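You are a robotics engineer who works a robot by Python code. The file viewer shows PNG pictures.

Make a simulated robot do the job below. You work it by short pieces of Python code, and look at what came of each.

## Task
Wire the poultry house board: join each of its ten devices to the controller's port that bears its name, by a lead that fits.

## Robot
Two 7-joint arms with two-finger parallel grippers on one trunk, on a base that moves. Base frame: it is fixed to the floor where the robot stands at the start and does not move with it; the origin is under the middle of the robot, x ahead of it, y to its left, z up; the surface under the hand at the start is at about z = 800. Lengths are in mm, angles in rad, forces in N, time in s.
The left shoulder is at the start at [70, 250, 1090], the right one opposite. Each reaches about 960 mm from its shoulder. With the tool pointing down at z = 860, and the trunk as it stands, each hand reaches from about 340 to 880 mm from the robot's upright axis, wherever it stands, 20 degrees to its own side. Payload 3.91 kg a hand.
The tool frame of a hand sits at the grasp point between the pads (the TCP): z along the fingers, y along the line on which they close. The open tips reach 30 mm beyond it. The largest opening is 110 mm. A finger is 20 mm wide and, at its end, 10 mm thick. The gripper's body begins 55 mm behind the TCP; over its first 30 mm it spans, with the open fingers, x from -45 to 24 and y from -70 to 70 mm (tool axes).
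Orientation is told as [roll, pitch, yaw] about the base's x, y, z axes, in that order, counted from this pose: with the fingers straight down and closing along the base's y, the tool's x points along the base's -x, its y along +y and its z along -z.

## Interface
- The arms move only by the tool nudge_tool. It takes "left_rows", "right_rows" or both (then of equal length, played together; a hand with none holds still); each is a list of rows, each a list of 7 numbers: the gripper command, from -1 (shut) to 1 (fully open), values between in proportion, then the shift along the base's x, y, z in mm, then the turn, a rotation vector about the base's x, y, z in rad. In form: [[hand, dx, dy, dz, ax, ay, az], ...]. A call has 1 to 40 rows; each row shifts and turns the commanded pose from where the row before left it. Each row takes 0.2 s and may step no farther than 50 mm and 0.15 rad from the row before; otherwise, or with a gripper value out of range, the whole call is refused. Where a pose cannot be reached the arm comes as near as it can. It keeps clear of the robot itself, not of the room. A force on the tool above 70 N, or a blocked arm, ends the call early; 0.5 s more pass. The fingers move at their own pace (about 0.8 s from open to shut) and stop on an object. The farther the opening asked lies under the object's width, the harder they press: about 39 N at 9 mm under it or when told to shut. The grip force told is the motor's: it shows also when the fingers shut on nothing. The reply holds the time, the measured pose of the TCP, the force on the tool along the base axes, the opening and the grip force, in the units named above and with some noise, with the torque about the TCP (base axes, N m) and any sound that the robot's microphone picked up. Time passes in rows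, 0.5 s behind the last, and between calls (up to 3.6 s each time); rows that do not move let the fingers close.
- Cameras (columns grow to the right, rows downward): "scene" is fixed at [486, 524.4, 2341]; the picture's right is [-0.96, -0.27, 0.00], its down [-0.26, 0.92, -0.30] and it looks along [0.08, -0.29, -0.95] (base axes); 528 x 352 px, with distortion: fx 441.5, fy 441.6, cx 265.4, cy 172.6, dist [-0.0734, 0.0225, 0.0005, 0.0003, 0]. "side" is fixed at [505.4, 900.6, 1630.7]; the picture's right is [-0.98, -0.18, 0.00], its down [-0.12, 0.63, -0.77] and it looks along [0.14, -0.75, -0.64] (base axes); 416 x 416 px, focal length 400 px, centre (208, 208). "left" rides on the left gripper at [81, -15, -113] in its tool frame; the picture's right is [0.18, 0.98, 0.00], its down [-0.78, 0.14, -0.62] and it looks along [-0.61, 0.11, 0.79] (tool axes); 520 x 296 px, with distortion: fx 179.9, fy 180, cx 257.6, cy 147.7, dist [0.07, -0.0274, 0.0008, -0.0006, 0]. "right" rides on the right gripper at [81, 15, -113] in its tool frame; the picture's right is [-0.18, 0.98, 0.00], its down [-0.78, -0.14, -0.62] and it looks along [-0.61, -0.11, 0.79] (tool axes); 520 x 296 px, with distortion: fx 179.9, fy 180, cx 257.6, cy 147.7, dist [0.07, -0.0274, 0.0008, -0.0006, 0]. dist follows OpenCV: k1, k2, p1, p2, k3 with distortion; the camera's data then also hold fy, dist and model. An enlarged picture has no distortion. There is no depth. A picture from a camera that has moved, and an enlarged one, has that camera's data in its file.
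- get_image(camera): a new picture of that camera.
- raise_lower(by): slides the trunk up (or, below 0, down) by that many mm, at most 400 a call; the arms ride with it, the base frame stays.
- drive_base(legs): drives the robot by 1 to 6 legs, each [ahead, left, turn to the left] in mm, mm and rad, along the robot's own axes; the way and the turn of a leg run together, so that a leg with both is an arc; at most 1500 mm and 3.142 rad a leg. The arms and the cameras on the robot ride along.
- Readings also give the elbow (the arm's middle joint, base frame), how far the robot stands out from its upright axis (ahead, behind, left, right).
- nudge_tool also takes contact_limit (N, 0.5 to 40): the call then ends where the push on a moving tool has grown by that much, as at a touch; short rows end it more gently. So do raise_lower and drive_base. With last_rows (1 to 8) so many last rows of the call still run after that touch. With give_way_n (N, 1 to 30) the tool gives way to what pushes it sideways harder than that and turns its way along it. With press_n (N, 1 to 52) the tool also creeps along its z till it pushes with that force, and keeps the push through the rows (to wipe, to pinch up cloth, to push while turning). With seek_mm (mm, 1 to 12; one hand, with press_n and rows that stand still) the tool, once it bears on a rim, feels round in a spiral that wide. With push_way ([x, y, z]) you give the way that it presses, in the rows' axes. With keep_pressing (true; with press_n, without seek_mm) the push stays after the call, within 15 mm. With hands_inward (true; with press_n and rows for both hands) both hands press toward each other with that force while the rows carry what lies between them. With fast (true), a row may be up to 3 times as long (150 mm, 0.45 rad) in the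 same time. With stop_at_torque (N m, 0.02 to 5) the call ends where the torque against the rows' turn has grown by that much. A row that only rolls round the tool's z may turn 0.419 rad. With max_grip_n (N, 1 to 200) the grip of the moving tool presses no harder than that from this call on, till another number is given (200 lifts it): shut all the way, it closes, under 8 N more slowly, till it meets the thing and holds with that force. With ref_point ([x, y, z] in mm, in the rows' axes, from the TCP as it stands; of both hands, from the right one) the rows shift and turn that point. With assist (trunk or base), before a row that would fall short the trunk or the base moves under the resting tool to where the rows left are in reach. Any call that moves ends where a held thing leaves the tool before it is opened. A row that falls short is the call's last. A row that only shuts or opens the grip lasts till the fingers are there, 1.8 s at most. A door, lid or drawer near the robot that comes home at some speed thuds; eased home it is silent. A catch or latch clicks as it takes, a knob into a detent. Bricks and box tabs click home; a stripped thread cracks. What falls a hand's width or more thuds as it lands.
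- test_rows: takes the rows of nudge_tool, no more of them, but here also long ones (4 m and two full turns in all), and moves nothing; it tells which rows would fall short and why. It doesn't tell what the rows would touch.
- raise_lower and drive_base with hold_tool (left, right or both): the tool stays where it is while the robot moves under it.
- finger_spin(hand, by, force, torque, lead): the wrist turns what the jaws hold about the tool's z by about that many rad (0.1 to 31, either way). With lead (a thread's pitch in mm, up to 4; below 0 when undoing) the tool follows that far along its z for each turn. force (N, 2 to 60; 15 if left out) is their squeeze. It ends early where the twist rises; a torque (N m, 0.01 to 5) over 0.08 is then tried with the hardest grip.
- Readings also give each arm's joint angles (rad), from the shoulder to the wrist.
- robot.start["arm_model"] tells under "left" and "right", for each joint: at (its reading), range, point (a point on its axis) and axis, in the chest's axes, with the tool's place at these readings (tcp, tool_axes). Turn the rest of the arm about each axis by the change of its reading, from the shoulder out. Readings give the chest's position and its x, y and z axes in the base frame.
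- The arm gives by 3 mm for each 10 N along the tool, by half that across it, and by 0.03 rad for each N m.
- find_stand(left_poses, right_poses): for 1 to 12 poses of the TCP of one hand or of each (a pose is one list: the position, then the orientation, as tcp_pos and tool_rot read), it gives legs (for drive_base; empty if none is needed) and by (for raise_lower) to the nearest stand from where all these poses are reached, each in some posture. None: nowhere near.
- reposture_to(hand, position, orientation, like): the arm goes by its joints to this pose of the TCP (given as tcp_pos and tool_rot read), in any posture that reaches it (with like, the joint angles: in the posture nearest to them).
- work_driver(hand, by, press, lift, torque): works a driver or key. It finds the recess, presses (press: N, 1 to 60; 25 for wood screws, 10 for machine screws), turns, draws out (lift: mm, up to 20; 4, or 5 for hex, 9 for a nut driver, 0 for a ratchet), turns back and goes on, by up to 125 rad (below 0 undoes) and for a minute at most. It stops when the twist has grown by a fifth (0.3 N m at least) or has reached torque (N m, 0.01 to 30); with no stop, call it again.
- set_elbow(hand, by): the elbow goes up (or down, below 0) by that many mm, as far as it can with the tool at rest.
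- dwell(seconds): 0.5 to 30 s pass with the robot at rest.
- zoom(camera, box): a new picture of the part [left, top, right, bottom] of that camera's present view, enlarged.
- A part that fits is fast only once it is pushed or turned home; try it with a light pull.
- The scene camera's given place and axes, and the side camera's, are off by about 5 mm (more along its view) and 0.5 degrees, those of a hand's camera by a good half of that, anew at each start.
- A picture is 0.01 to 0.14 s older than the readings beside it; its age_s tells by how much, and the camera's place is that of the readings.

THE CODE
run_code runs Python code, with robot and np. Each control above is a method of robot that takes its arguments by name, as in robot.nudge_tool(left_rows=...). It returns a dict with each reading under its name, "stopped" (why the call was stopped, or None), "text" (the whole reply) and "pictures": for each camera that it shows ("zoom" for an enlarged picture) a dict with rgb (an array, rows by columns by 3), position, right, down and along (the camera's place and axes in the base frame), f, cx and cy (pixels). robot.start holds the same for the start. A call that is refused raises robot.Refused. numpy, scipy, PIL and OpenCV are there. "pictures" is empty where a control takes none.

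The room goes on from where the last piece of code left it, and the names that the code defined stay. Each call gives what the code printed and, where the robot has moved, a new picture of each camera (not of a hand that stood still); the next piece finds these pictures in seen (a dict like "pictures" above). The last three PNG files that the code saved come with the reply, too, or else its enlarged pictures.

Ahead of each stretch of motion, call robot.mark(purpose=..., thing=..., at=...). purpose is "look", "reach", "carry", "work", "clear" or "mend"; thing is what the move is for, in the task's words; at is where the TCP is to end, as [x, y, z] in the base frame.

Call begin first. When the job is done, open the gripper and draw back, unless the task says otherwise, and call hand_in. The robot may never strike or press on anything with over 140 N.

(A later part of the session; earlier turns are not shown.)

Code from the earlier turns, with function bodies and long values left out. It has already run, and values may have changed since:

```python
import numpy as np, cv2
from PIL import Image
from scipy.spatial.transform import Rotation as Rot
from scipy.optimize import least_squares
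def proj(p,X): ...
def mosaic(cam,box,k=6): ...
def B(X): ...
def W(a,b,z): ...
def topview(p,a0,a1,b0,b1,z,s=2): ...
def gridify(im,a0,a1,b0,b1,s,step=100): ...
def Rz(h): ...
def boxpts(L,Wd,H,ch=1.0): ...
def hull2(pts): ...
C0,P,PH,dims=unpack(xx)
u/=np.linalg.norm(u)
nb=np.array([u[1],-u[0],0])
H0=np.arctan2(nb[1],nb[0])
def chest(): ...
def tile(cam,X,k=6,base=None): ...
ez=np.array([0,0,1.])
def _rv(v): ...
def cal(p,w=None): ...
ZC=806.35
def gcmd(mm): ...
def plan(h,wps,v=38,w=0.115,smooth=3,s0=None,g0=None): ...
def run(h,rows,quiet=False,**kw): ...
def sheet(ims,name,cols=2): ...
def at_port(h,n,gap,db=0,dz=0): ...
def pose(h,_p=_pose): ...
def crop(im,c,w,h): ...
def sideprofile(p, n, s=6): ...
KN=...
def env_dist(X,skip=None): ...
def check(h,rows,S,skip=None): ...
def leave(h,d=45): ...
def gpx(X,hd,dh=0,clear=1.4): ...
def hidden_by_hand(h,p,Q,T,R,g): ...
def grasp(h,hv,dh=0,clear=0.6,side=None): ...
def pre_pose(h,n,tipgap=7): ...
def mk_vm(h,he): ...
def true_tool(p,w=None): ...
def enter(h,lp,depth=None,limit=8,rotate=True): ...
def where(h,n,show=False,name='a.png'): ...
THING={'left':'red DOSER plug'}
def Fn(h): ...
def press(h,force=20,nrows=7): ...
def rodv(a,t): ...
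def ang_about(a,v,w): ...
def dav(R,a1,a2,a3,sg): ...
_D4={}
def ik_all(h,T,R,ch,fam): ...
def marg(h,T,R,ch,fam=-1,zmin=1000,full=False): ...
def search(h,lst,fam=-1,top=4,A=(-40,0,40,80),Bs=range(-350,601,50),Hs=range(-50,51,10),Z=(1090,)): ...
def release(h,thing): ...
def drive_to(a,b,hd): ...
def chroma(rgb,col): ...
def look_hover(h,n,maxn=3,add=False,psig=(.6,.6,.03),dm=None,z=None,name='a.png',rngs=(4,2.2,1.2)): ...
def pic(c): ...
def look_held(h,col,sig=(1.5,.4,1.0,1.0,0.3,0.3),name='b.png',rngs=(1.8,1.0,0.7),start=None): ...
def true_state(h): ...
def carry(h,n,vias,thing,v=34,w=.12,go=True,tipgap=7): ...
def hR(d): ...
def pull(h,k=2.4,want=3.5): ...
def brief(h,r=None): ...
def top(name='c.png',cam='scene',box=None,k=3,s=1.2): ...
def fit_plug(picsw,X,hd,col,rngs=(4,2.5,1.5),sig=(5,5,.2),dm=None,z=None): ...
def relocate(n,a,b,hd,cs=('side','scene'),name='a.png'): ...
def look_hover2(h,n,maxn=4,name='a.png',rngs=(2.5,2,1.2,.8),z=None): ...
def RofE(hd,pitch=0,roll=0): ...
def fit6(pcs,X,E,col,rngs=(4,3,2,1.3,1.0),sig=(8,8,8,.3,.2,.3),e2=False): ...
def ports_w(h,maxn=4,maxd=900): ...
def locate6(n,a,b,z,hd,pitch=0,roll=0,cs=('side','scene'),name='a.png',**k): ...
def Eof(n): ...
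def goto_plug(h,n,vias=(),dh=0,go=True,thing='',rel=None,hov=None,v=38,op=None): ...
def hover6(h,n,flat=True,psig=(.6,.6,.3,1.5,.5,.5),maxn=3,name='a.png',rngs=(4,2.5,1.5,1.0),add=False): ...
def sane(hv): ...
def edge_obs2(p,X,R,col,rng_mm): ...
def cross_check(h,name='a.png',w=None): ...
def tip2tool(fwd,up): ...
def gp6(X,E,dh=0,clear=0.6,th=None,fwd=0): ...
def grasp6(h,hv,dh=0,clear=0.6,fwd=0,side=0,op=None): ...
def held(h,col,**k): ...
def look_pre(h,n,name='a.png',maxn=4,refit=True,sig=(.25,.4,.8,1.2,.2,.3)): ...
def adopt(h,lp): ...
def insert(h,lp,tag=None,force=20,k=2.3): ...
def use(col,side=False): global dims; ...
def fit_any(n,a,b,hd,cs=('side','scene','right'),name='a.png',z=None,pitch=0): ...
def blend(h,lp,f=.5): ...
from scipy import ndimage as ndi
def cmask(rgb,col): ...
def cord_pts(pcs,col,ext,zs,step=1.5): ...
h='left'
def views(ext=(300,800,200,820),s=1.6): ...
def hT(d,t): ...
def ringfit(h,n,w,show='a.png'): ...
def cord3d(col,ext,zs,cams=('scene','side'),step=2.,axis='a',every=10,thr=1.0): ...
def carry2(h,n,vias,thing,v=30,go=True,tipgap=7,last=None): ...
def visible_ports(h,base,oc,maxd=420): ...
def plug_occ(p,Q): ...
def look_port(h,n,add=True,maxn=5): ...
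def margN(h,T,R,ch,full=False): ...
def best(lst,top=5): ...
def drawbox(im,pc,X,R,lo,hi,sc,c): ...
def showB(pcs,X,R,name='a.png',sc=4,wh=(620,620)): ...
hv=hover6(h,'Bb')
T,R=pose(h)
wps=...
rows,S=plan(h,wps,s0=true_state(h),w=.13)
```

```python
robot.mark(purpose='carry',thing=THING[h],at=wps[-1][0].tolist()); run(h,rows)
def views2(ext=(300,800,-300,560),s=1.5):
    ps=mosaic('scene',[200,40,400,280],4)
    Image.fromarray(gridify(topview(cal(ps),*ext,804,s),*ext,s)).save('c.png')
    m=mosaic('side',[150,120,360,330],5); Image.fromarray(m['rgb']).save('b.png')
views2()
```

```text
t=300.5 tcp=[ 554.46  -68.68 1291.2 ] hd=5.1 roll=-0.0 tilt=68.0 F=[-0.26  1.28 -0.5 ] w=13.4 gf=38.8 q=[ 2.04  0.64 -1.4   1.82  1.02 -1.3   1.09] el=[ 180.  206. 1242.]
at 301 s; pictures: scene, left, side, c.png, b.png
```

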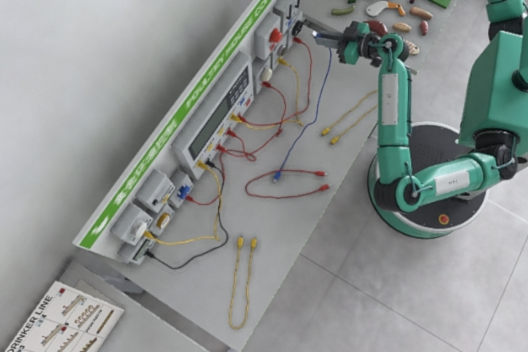

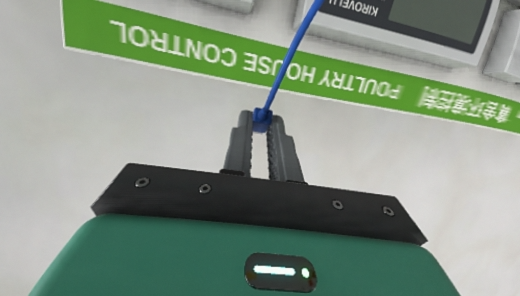

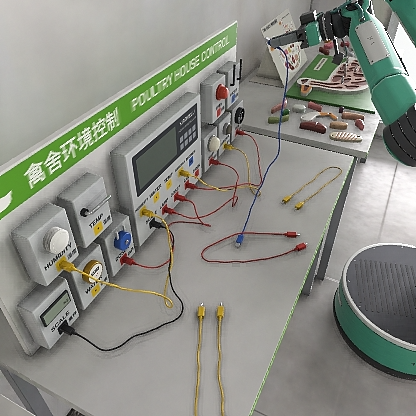

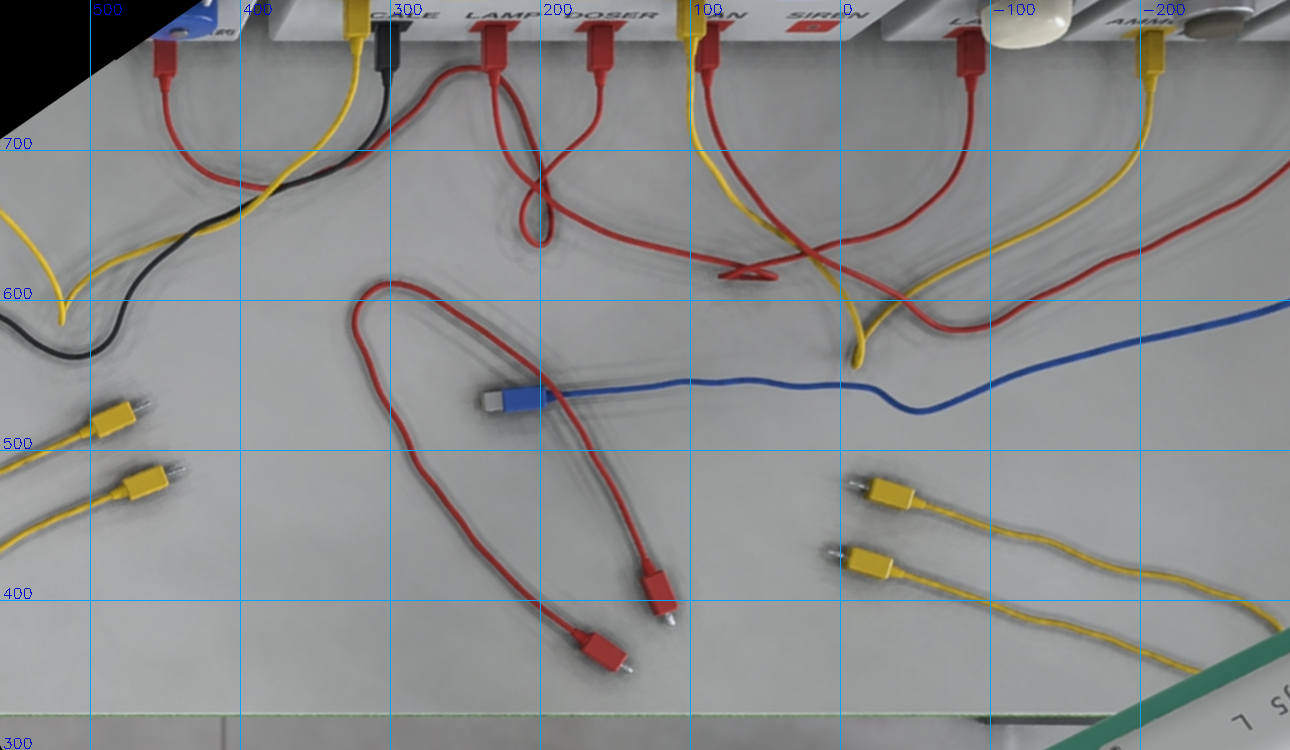

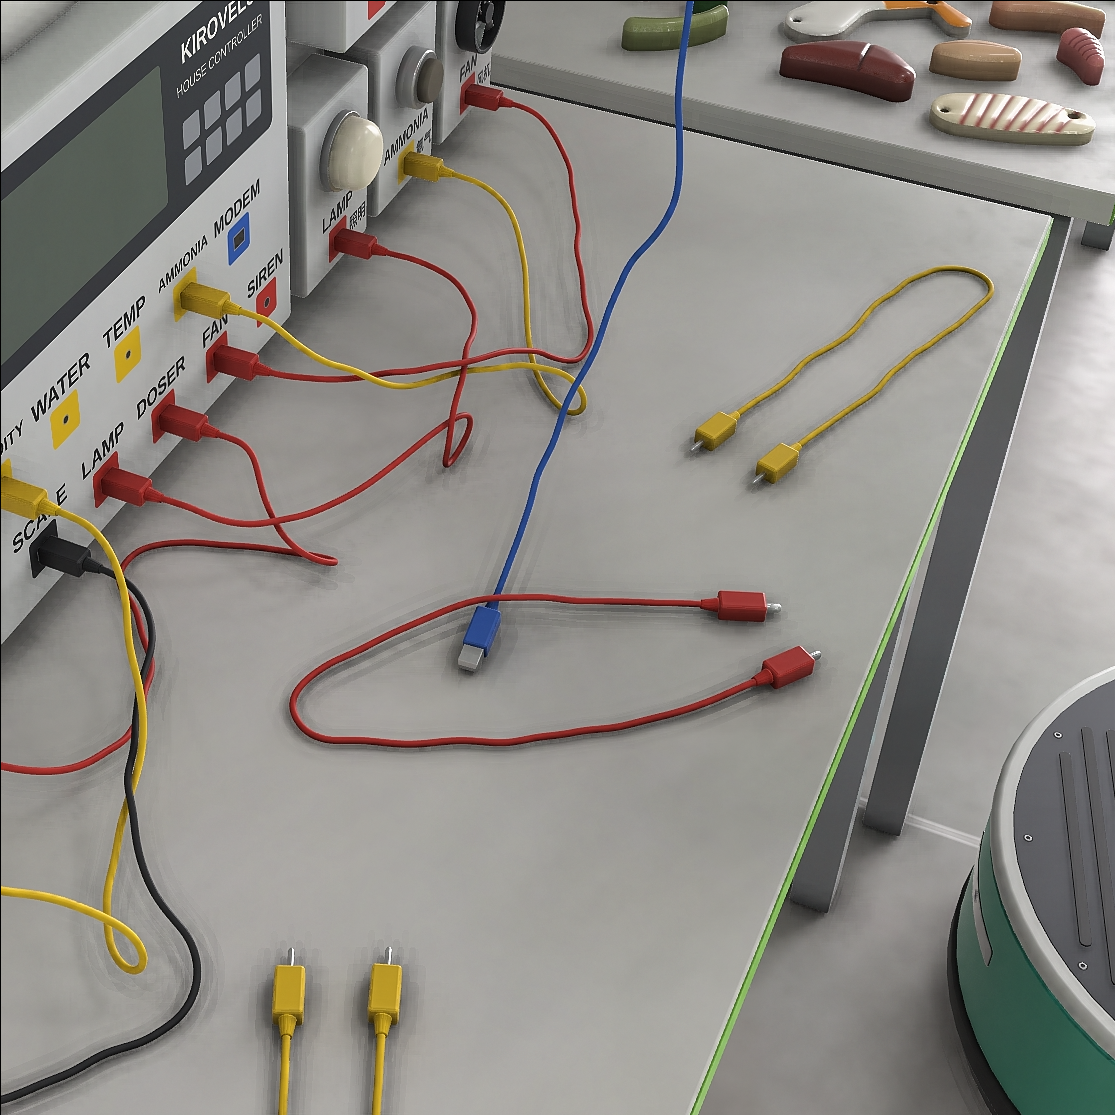

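```python
wps=[(W(557,70,1380),hT(2,74),-1,26),(W(557,190,1420),hT(0,78),-1,22),(W(557,215,1445),hT(0,80),-1,12)]
rows,S=plan(h,wps,smooth=2); check(h,rows,S)
robot.mark(purpose='carry',thing=THING[h],at=wps[-1][0].tolist()); run(h,rows); views2()
```

```text
17 rows; every row is in reach |  | {'q': array([ 2.06,  0.87, -1.24,  1.26,  1.42, -0.96,  0.21]), 'margin': np.float64(0.7), 'elbow_min': 1215, 'err': np.float64(0.0), 'elbow': array([ 107.,  258., 1221.])}
t=305.1 tcp=[ 558.64  215.92 1444.6 ] hd=-0.2 roll=0.2 tilt=79.8 F=[-0.58 -0.89 -0.9 ] w=13.4 gf=39.0 q=[ 2.06  0.87 -1.23  1.27  1.42 -0.97  0.21] el=[ 104.  259. 1220.]
at 305 s; pictures: scene, left, side, c.png, b.png
```

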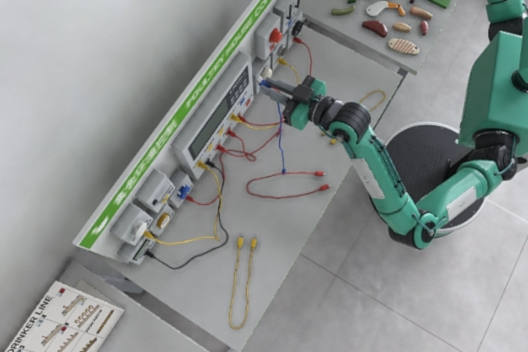

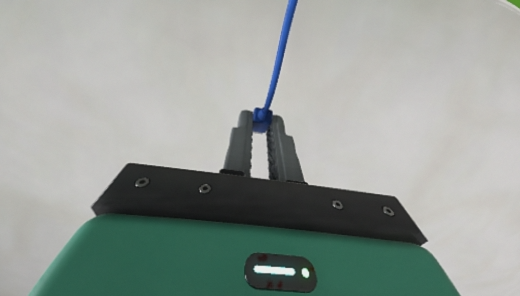

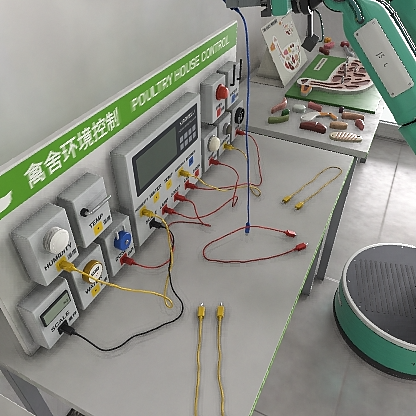

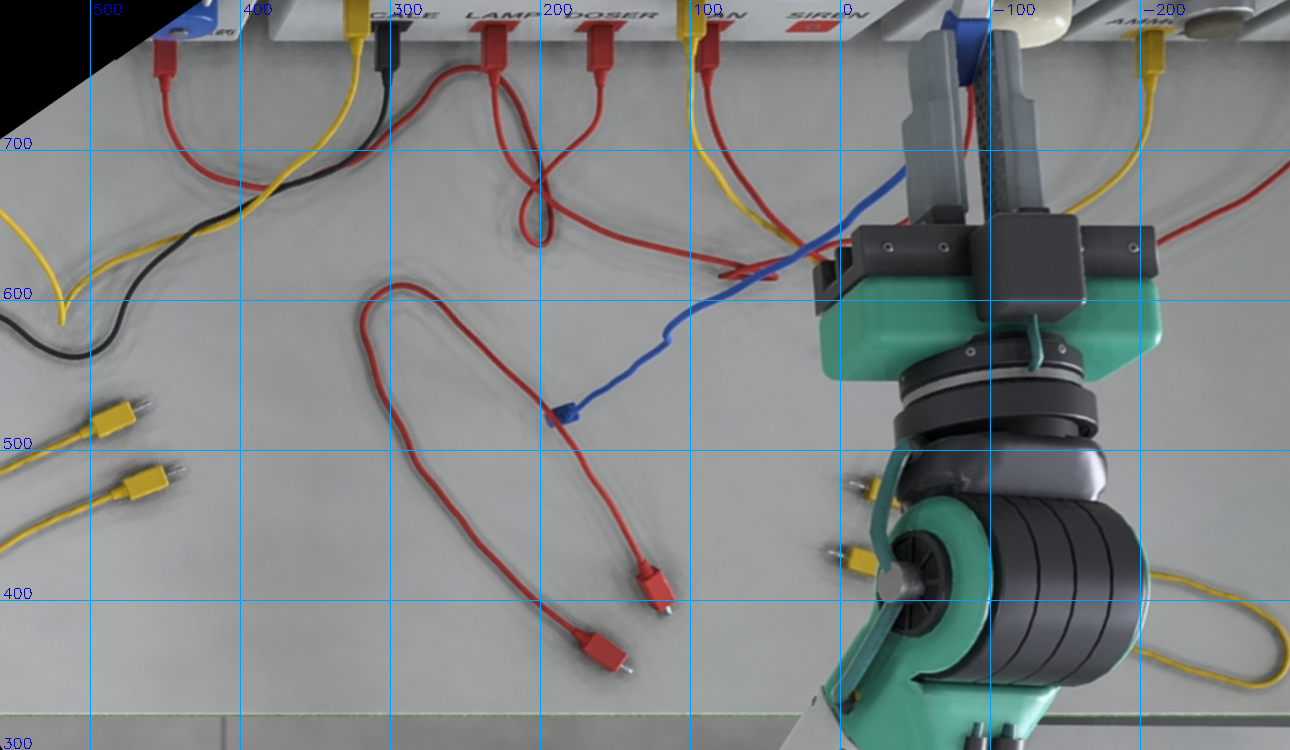

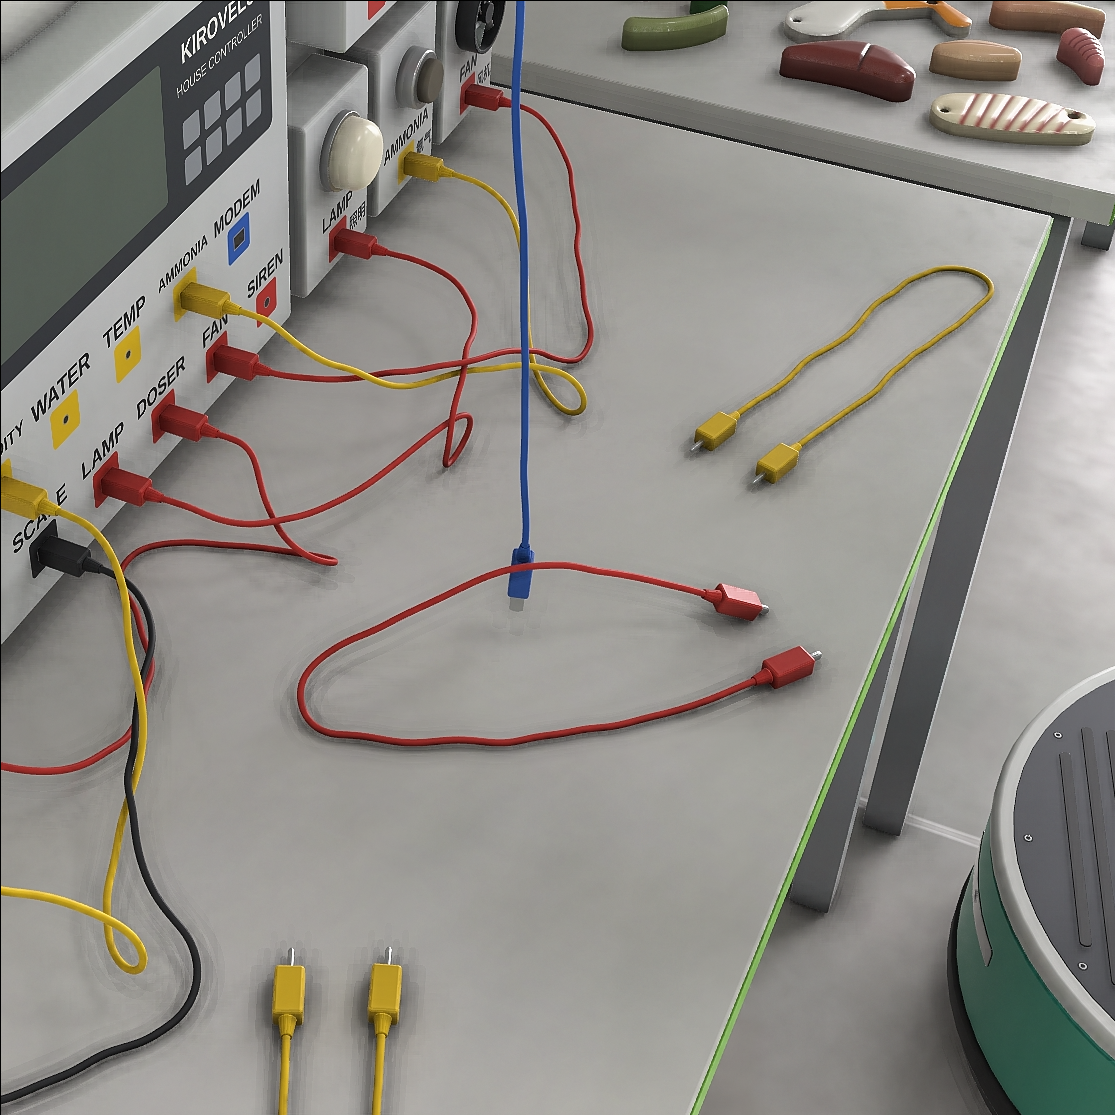

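```python
wps=[(W(520,85,1462),hT(-55,82),-1,22)]
rows,S=plan(h,wps,smooth=1,w=.121); check(h,rows,S)
robot.mark(purpose='carry',thing=THING[h],at=wps[-1][0].tolist()); run(h,rows); views2()
```

```text
8 rows; every row is in reach |  | {'q': array([ 1.9 ,  0.69, -0.88,  1.02,  2.25, -1.31, -0.55]), 'margin': np.float64(0.61), 'elbow_min': 1202, 'err': np.float64(0.0), 'elbow': array([ 176.,  226., 1203.])}
t=307.4 tcp=[ 520.37   85.47 1462.  ] hd=-55.3 roll=-0.2 tilt=82.2 F=[ 0.82 -0.7   0.5 ] w=13.4 gf=39.0 q=[ 1.89  0.69 -0.86  1.04  2.24 -1.31 -0.53] el=[ 176.  227. 1202.]
at 308 s; pictures: scene, left, side, c.png, b.png
```

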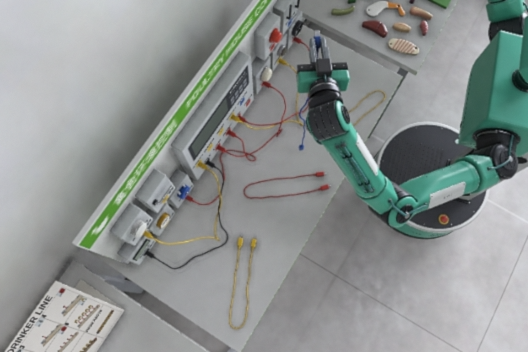

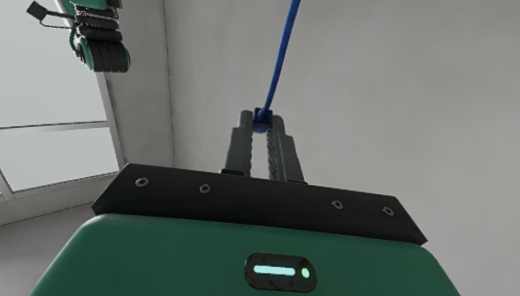

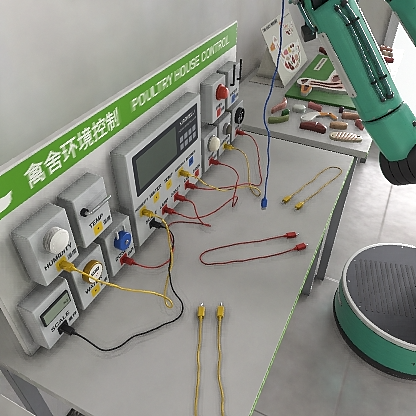

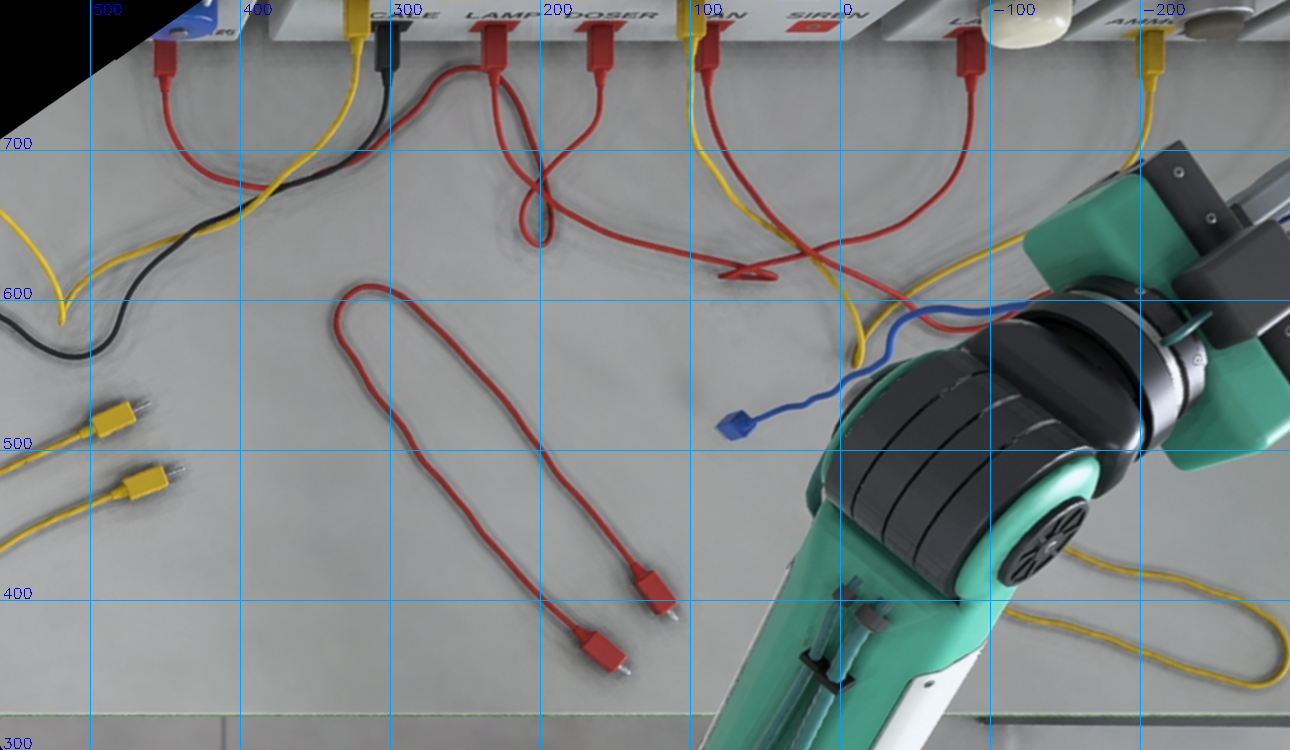

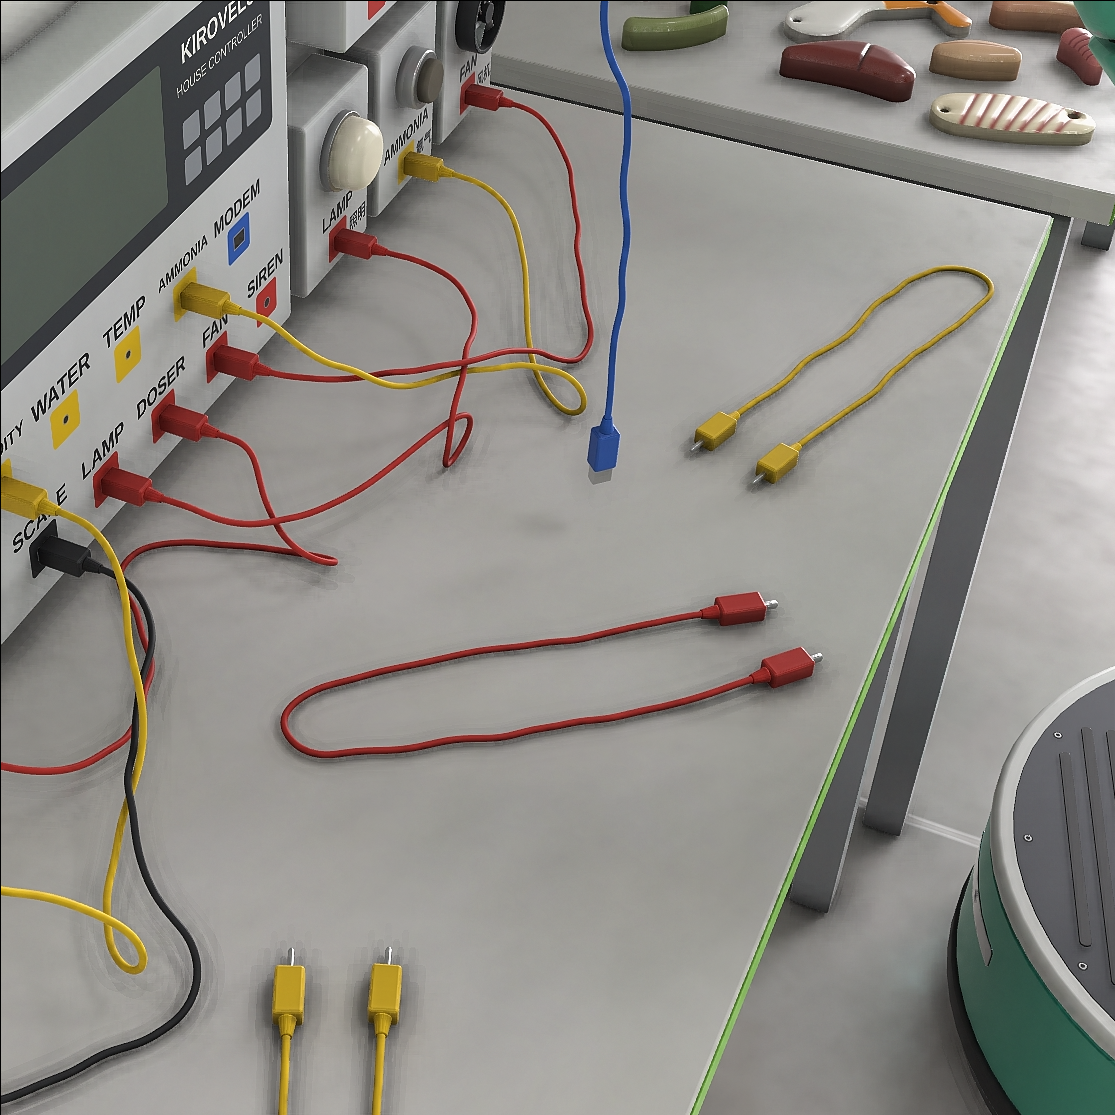

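```python
X=W(510,98,865); pcs=[cal(tile(c,X,6)) for c in('side','scene')]
def cen(pc,col):
    dt=ndi.distance_transform_edt(cmask(pc['rgb'],col)>.5); yy,xx=np.where(dt>dt.max()*.75); return np.array([xx.mean(),yy.mean()])
cs2=[cen(pc,'b') for pc in pcs]
X=least_squares(lambda X:np.concatenate([proj(pc,X)-c for pc,c in zip(pcs,cs2)]),X).x; print(B(X))
def iou(pcs,X,R,col):
    s=0
    for pc in pcs:
        m=cmask(pc['rgb'],col); q=hull2(proj(pc,X+boxpts(*(dims-.6))@R.T))[0]; im=np.zeros(m.shape,np.uint8); cv2.fillConvexPoly(im,np.round(q*16).astype(np.int32),255,cv2.LINE_AA,4); im=im/255.
        s+=((im-m)**2).sum()/im.sum()
    return s
from scipy.optimize import minimize
Rh=lambda v:_rv(np.radians([v[1],v[2],0]))@Rz(H0+np.radians(v[0]))@Rot.from_rotvec([0,np.pi/2,0]).as_matrix()
res_=[]
for sp in range(-90,90,30):
    s=minimize(lambda v:iou(pcs,X+v[3:]*.2,Rh(v),'b'),[sp,0,0,0,0,0],method='Powell',options=dict(xtol=.1,ftol=1e-3)); res_.append((s.fun,s.x)); print(round(s.fun,4),s.x)
v=min(res_,key=lambda a:a[0])[1]; showB(pcs,X+v[3:]*.2,Rh(v))
```

```text
[487.14   3.23 802.56]
9.1714 [-108.15   53.4     2.01    2.41   -0.1    -0.12]
9.1874 [-39.05  50.35   1.01  -0.     0.06  -1.61]
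9.191 [-30.6   50.9   16.55  -0.17   0.38   0.77]
9.1503 [-36.46  54.58   6.66  -0.62   3.27   0.39]
9.1691 [66.54 52.04 -4.84  0.4   0.99 -0.24]
9.1352 [66.2  53.11 -7.01 -0.51 25.22 -0.55]
at 308 s; pictures: a.png
```

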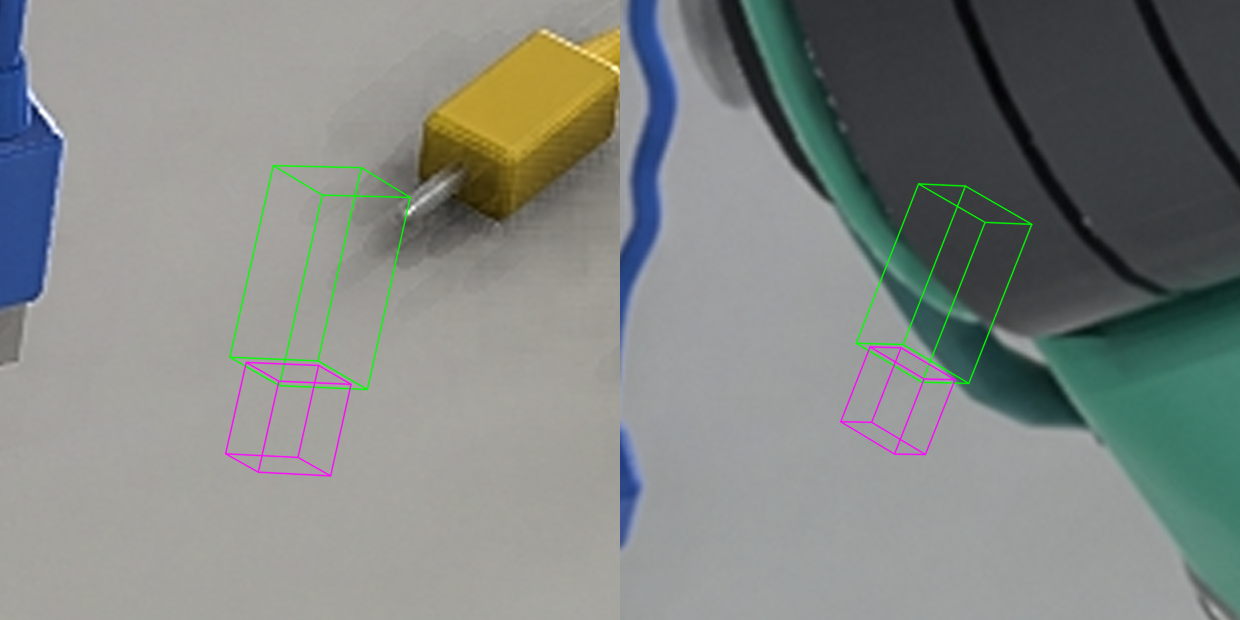

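```python
X=W(510,98,865)
def win(pc,X,r):
    c=np.round(proj(pc,X)).astype(int); x0,y0=max(c[0]-r,0),max(c[1]-r,0); return dict(pc,rgb=pc['rgb'][y0:c[1]+r,x0:c[0]+r],cx=pc['cx']-x0,cy=pc['cy']-y0)
pcs=[cal(tile(c,X,6)) for c in('side','scene')]; pw=[win(pc,X,70) for pc in pcs]
cs2=[cen(pc,'b') for pc in pw]
X=least_squares(lambda X:np.concatenate([proj(pc,X)-c for pc,c in zip(pw,cs2)]),X).x; print(B(X))
res_=[]
for sp in range(-90,90,30):
    s=minimize(lambda v:iou(pw,X+v[3:]*.2,Rh(v),'b'),[sp,0,0,0,0,0],method='Nelder-Mead',options=dict(initial_simplex=np.r_[[[sp,0,0,0,0,0]],np.array([sp,0,0,0,0,0])+np.eye(6)*6],xatol=.2,fatol=1e-4)); res_.append((s.fun,s.x)); print(round(s.fun,4),s.x)
v=min(res_,key=lambda a:a[0])[1]; showB(pcs,X+v[3:]*.2,Rh(v))
```

```text
[508.11  92.76 869.29]
0.5478 [-126.32    5.6    -2.55    0.85   -4.99    0.12]
0.5058 [-41.67   1.61  -0.37   0.69  -4.11  -3.68]
0.5032 [-38.68   1.66  -0.03   0.64  -1.46  -0.34]
0.5047 [-39.47   0.72  -0.31   0.36  -1.14  -0.58]
0.5479 [53.27  3.98 -3.23  0.87 -5.15 -1.8 ]
0.551 [55.23  5.18 -2.88  0.52 -1.92  3.31]
at 308 s; pictures: a.png
```

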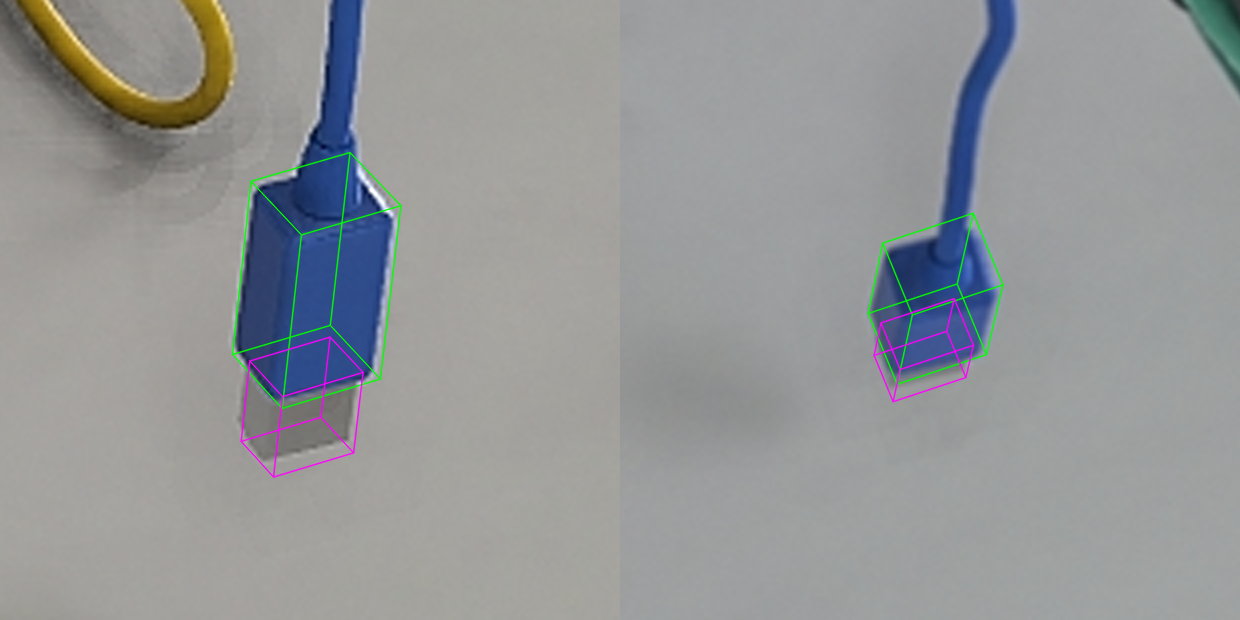

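```python
print(KN)
X=P['dMODEM']+ez*80-nb*15
ps_=[cal(tile(c,X,k)) for c,k in(('side',5),('scene',4),('right',3))]
outs=[]
for pc in ps_:
    im=cv2.resize(pc['rgb'],None,fx=2,fy=2,interpolation=cv2.INTER_CUBIC)
    for db in(-40,0,40):
        for dz in(40,80,120):
            q=proj(pc,[P['dMODEM']+u*db+ez*dz-nb*d for d in(0,10,20,30)])*2
            for i,qq in enumerate(q): cv2.circle(im,tuple(np.round(qq).astype(int).tolist()),3 if i==0 else 2,(255,0,0) if i==0 else (0,255,0),-1)
    outs.append(crop(im,proj(pc,X)*2,600,700))
sheet(outs,'a.png',3)
for hd in(90,100,110,120): print(hd,margN('left',*gp6(W(503,98,ZC),[H0+np.radians(hd),0,0]),chest()))
```

```text
{'dSCALE': [(48, 7)], 'dFAN': [(35, 18)], 'dAMM': [(23, 14), (18, 22)], 'dWATER': [(26, 19)], 'dSIREN': [(28, 6), (22, 30)], 'dDOSER': [(25, 20), (7, 23), (46, 10)], 'dLAMP': [(26, 27)], 'dHUM': [(27, 22)], 'dTEMP': [(42, 24)], 'dMODEM': [(65, 16)]}
90 0.38091941942863183
100 0.3666276655739029
110 0.34912906330711246
120 0.29728802959400014
at 308 s; pictures: a.png
```

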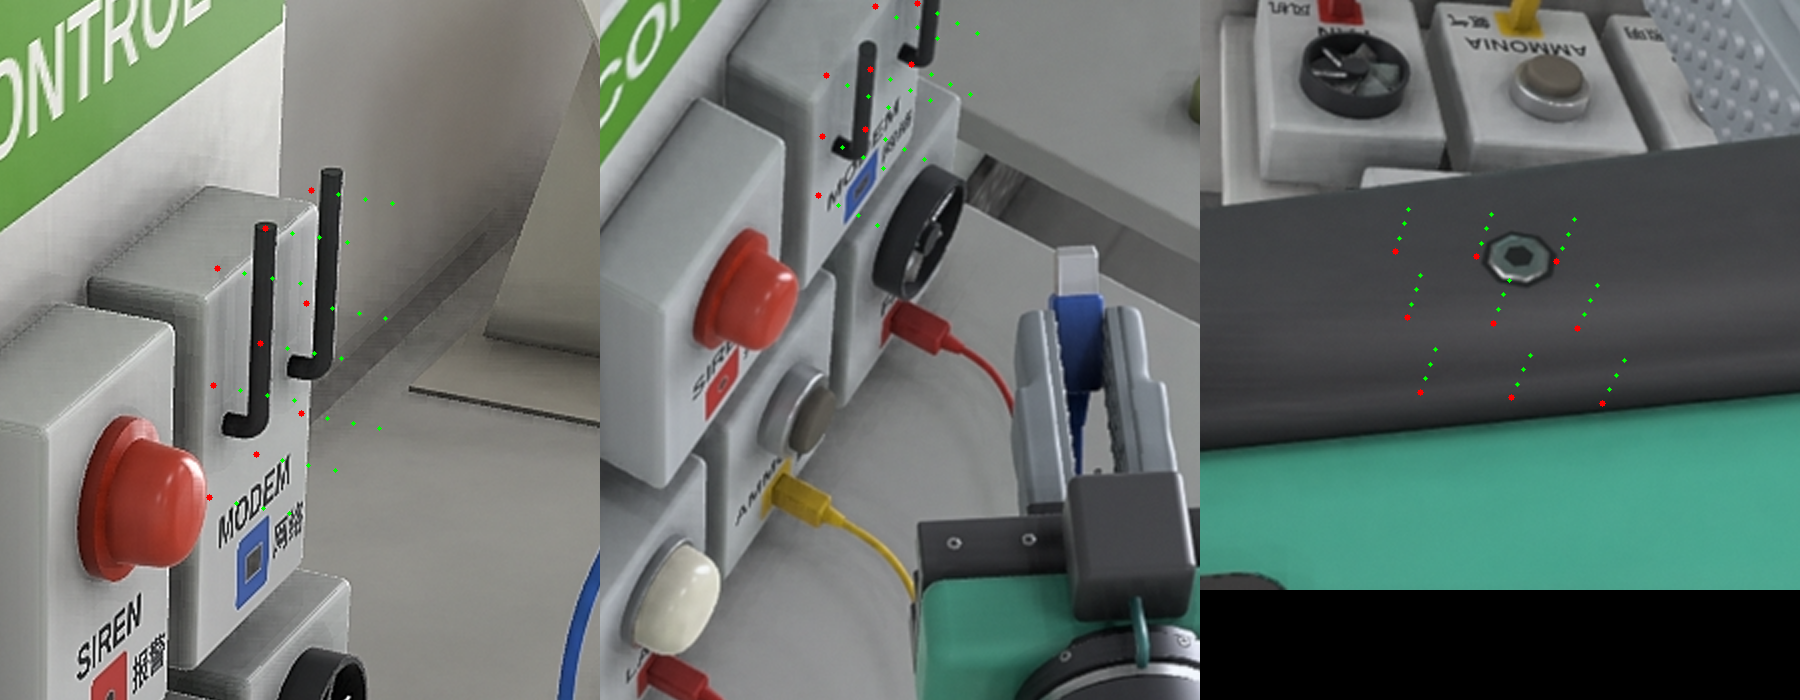

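```python
KN['dMODEM']=[(36,16)]
Tp,Rp=pre_pose(h,'dMODEM',7)
wps=[(W(505,110,1425),hT(-73,80),-1,14),(W(512,60,1408),hT(-73,78),-1,18),(W(520,-50,1365),hT(-68,72),-1,28),(W(535,-140,1270),hT(-45,60),-1,32),(W(590,-215,1130),hT(-12,46),-1,32),(Tp-nb*34+ez*6,Rp,-1,28),(Tp,Rp,-1,14)]
rows,S=plan(h,wps,s0=true_state(h),smooth=2); c=check(h,rows,S)
```

```text
29 rows; every row is in reach | f_face=24.0@29 f_knob=26.4@29 b_face=41.9@29 b_knob=26.9@29 | {'q': array([ 1.79,  0.05, -1.67,  1.18,  1.24, -1.13,  0.98]), 'margin': np.float64(0.37), 'elbow_min': 1163, 'err': np.float64(0.0), 'elbow': array([ 330.,   18., 1174.])}
at 308 s; pictures: scene, side
```

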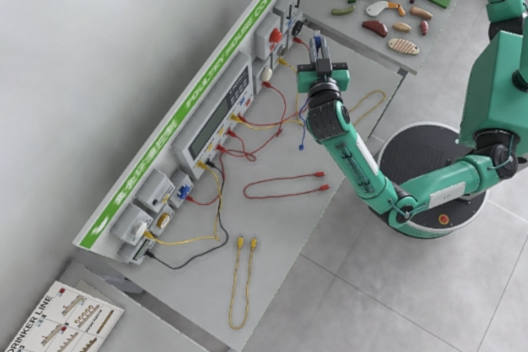

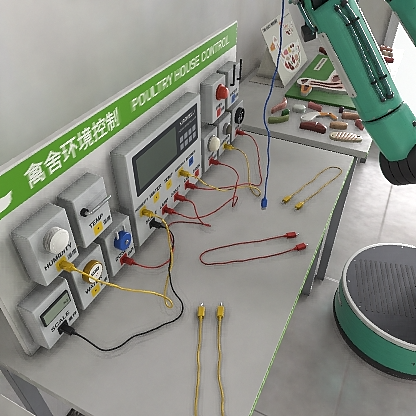

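```python
USEPL=True
robot.mark(purpose='carry',thing=THING[h],at=at_port(h,'dMODEM',0)[0].tolist()); run(h,rows)
lp=look_pre(h,'dMODEM'); views2()
```

```text
t=314.7 tcp=[ 713.77 -243.46 1036.4 ] hd=-0.3 roll=0.3 tilt=40.7 F=[-0.38 -0.11 -0.6 ] w=13.4 gf=38.6 q=[ 1.79  0.07 -1.67  1.2   1.23 -1.14  0.98] el=[ 328.   23. 1176.]
view [ 0.96 -1.58 -0.62] [-1.46  0.72 -0.67] [('dSIREN', 28), ('cMODEM', 25), ('cSIREN', 28), ('dAMM', 16)] 0.3
inhand n 46 rms 0.9 v [-0.09 -0.08  0.45 -4.19 -0.04 -0.16] tool [ 1.55 -0.86 29.38] rot vs nominal [-0.2  -3.52  0.05]
tip-port: table fit [-6.12  1.11  1.04] refit [-6.29  1.01  3.45] rot [ 0.3  -0.07 -0.23] [ 0.13 -4.26 -0.29]
at 315 s; pictures: scene, left, side, a.png, c.png, b.png
```

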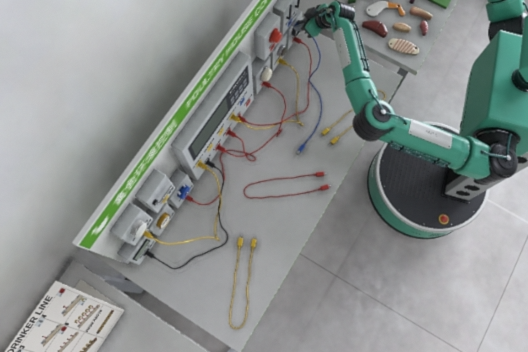

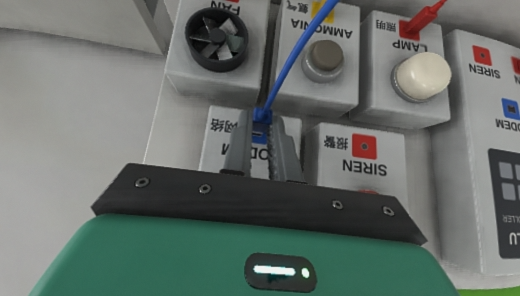

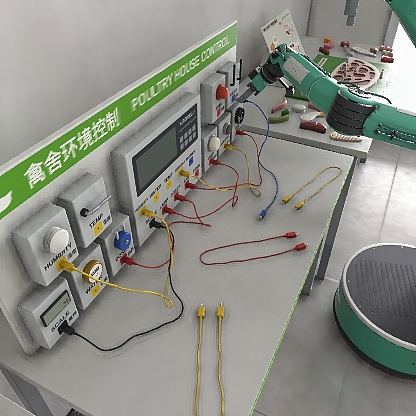

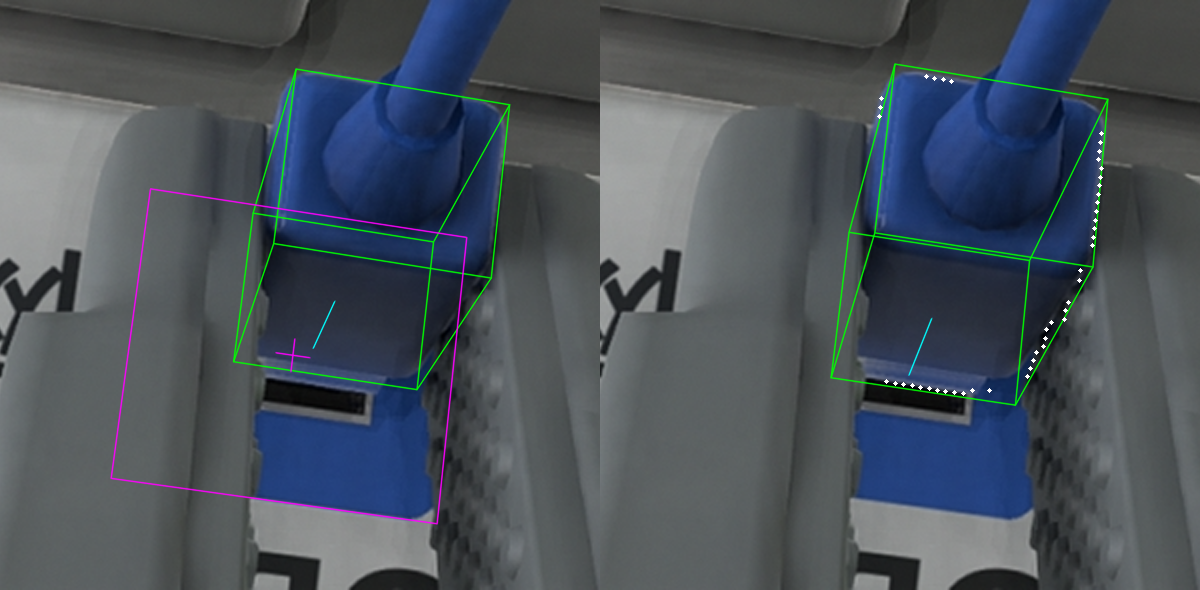

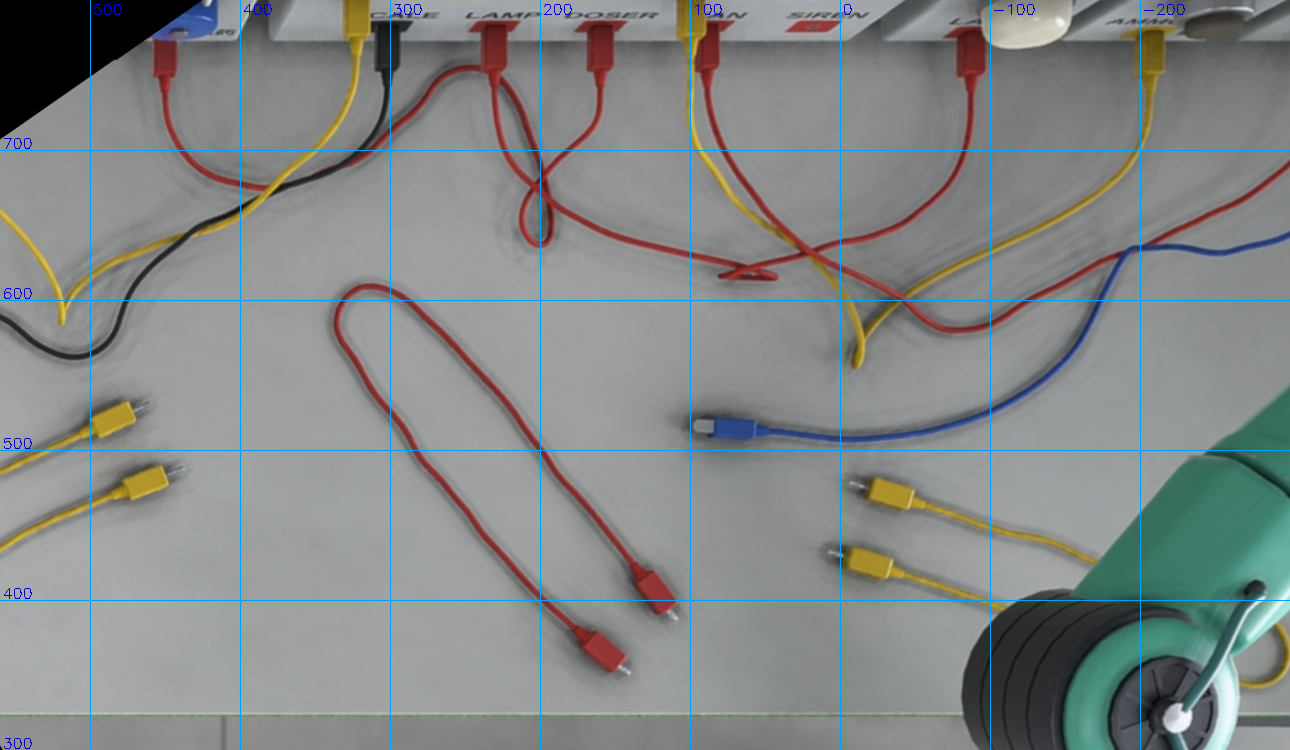

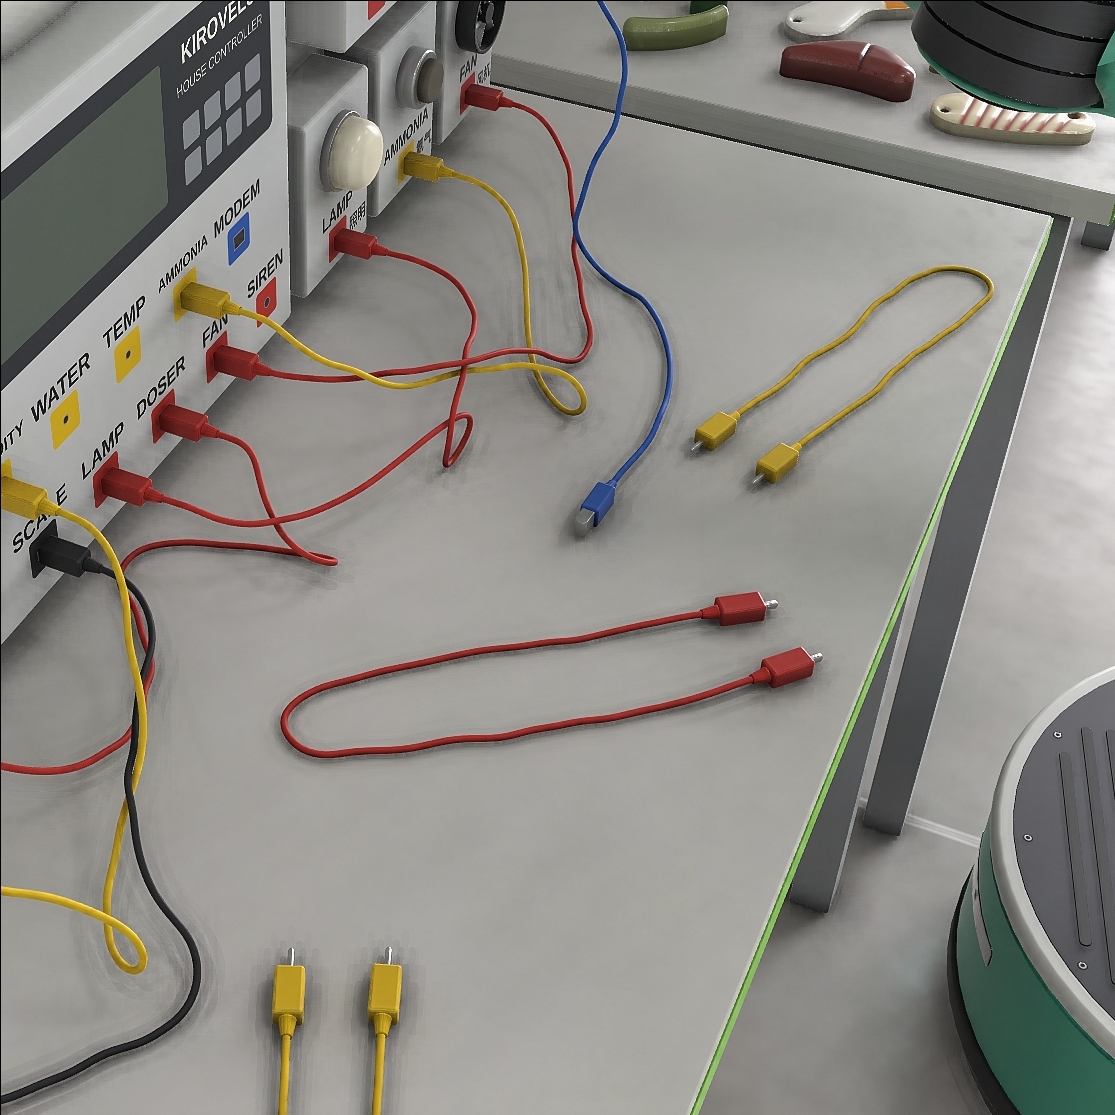

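```python
X=W(514,70,ZC); pcs=[cal(tile(c,X,6)) for c in('side','scene')]; pw=[win(pc,X,70) for pc in pcs]
def fitB(pw,X,hd):
    res_=[]
    for r0 in(0,90):
        x0=np.array([hd,0,r0,0,0,0.]); s=minimize(lambda v:iou(pw,X+v[3:]*.2,RofE(H0+np.radians(v[0]),np.radians(v[1]),np.radians(v[2])),'b'),x0,method='Nelder-Mead',options=dict(initial_simplex=np.r_[[x0],x0+np.eye(6)*5],xatol=.2,fatol=1e-4)); res_.append((s.fun,s.x)); print(round(s.fun,4),s.x,B(X+s.x[3:]*.2))
    return res_
rs=fitB(pw,X,88)
for (f_,v),nm in zip(rs,('a.png','b.png')): showB(pcs,X+v[3:]*.2,RofE(H0+np.radians(v[0]),np.radians(v[1]),np.radians(v[2])),nm,wh=(500,450))
```

```text
0.9531 [88.84 -5.39 -7.98 -0.93  2.17 12.39] [513.7   70.37 808.26]
0.9154 [87.47 -3.45 91.18 -1.7  -0.46  9.33] [513.7   69.82 807.65]
at 315 s; pictures: a.png, b.png
```

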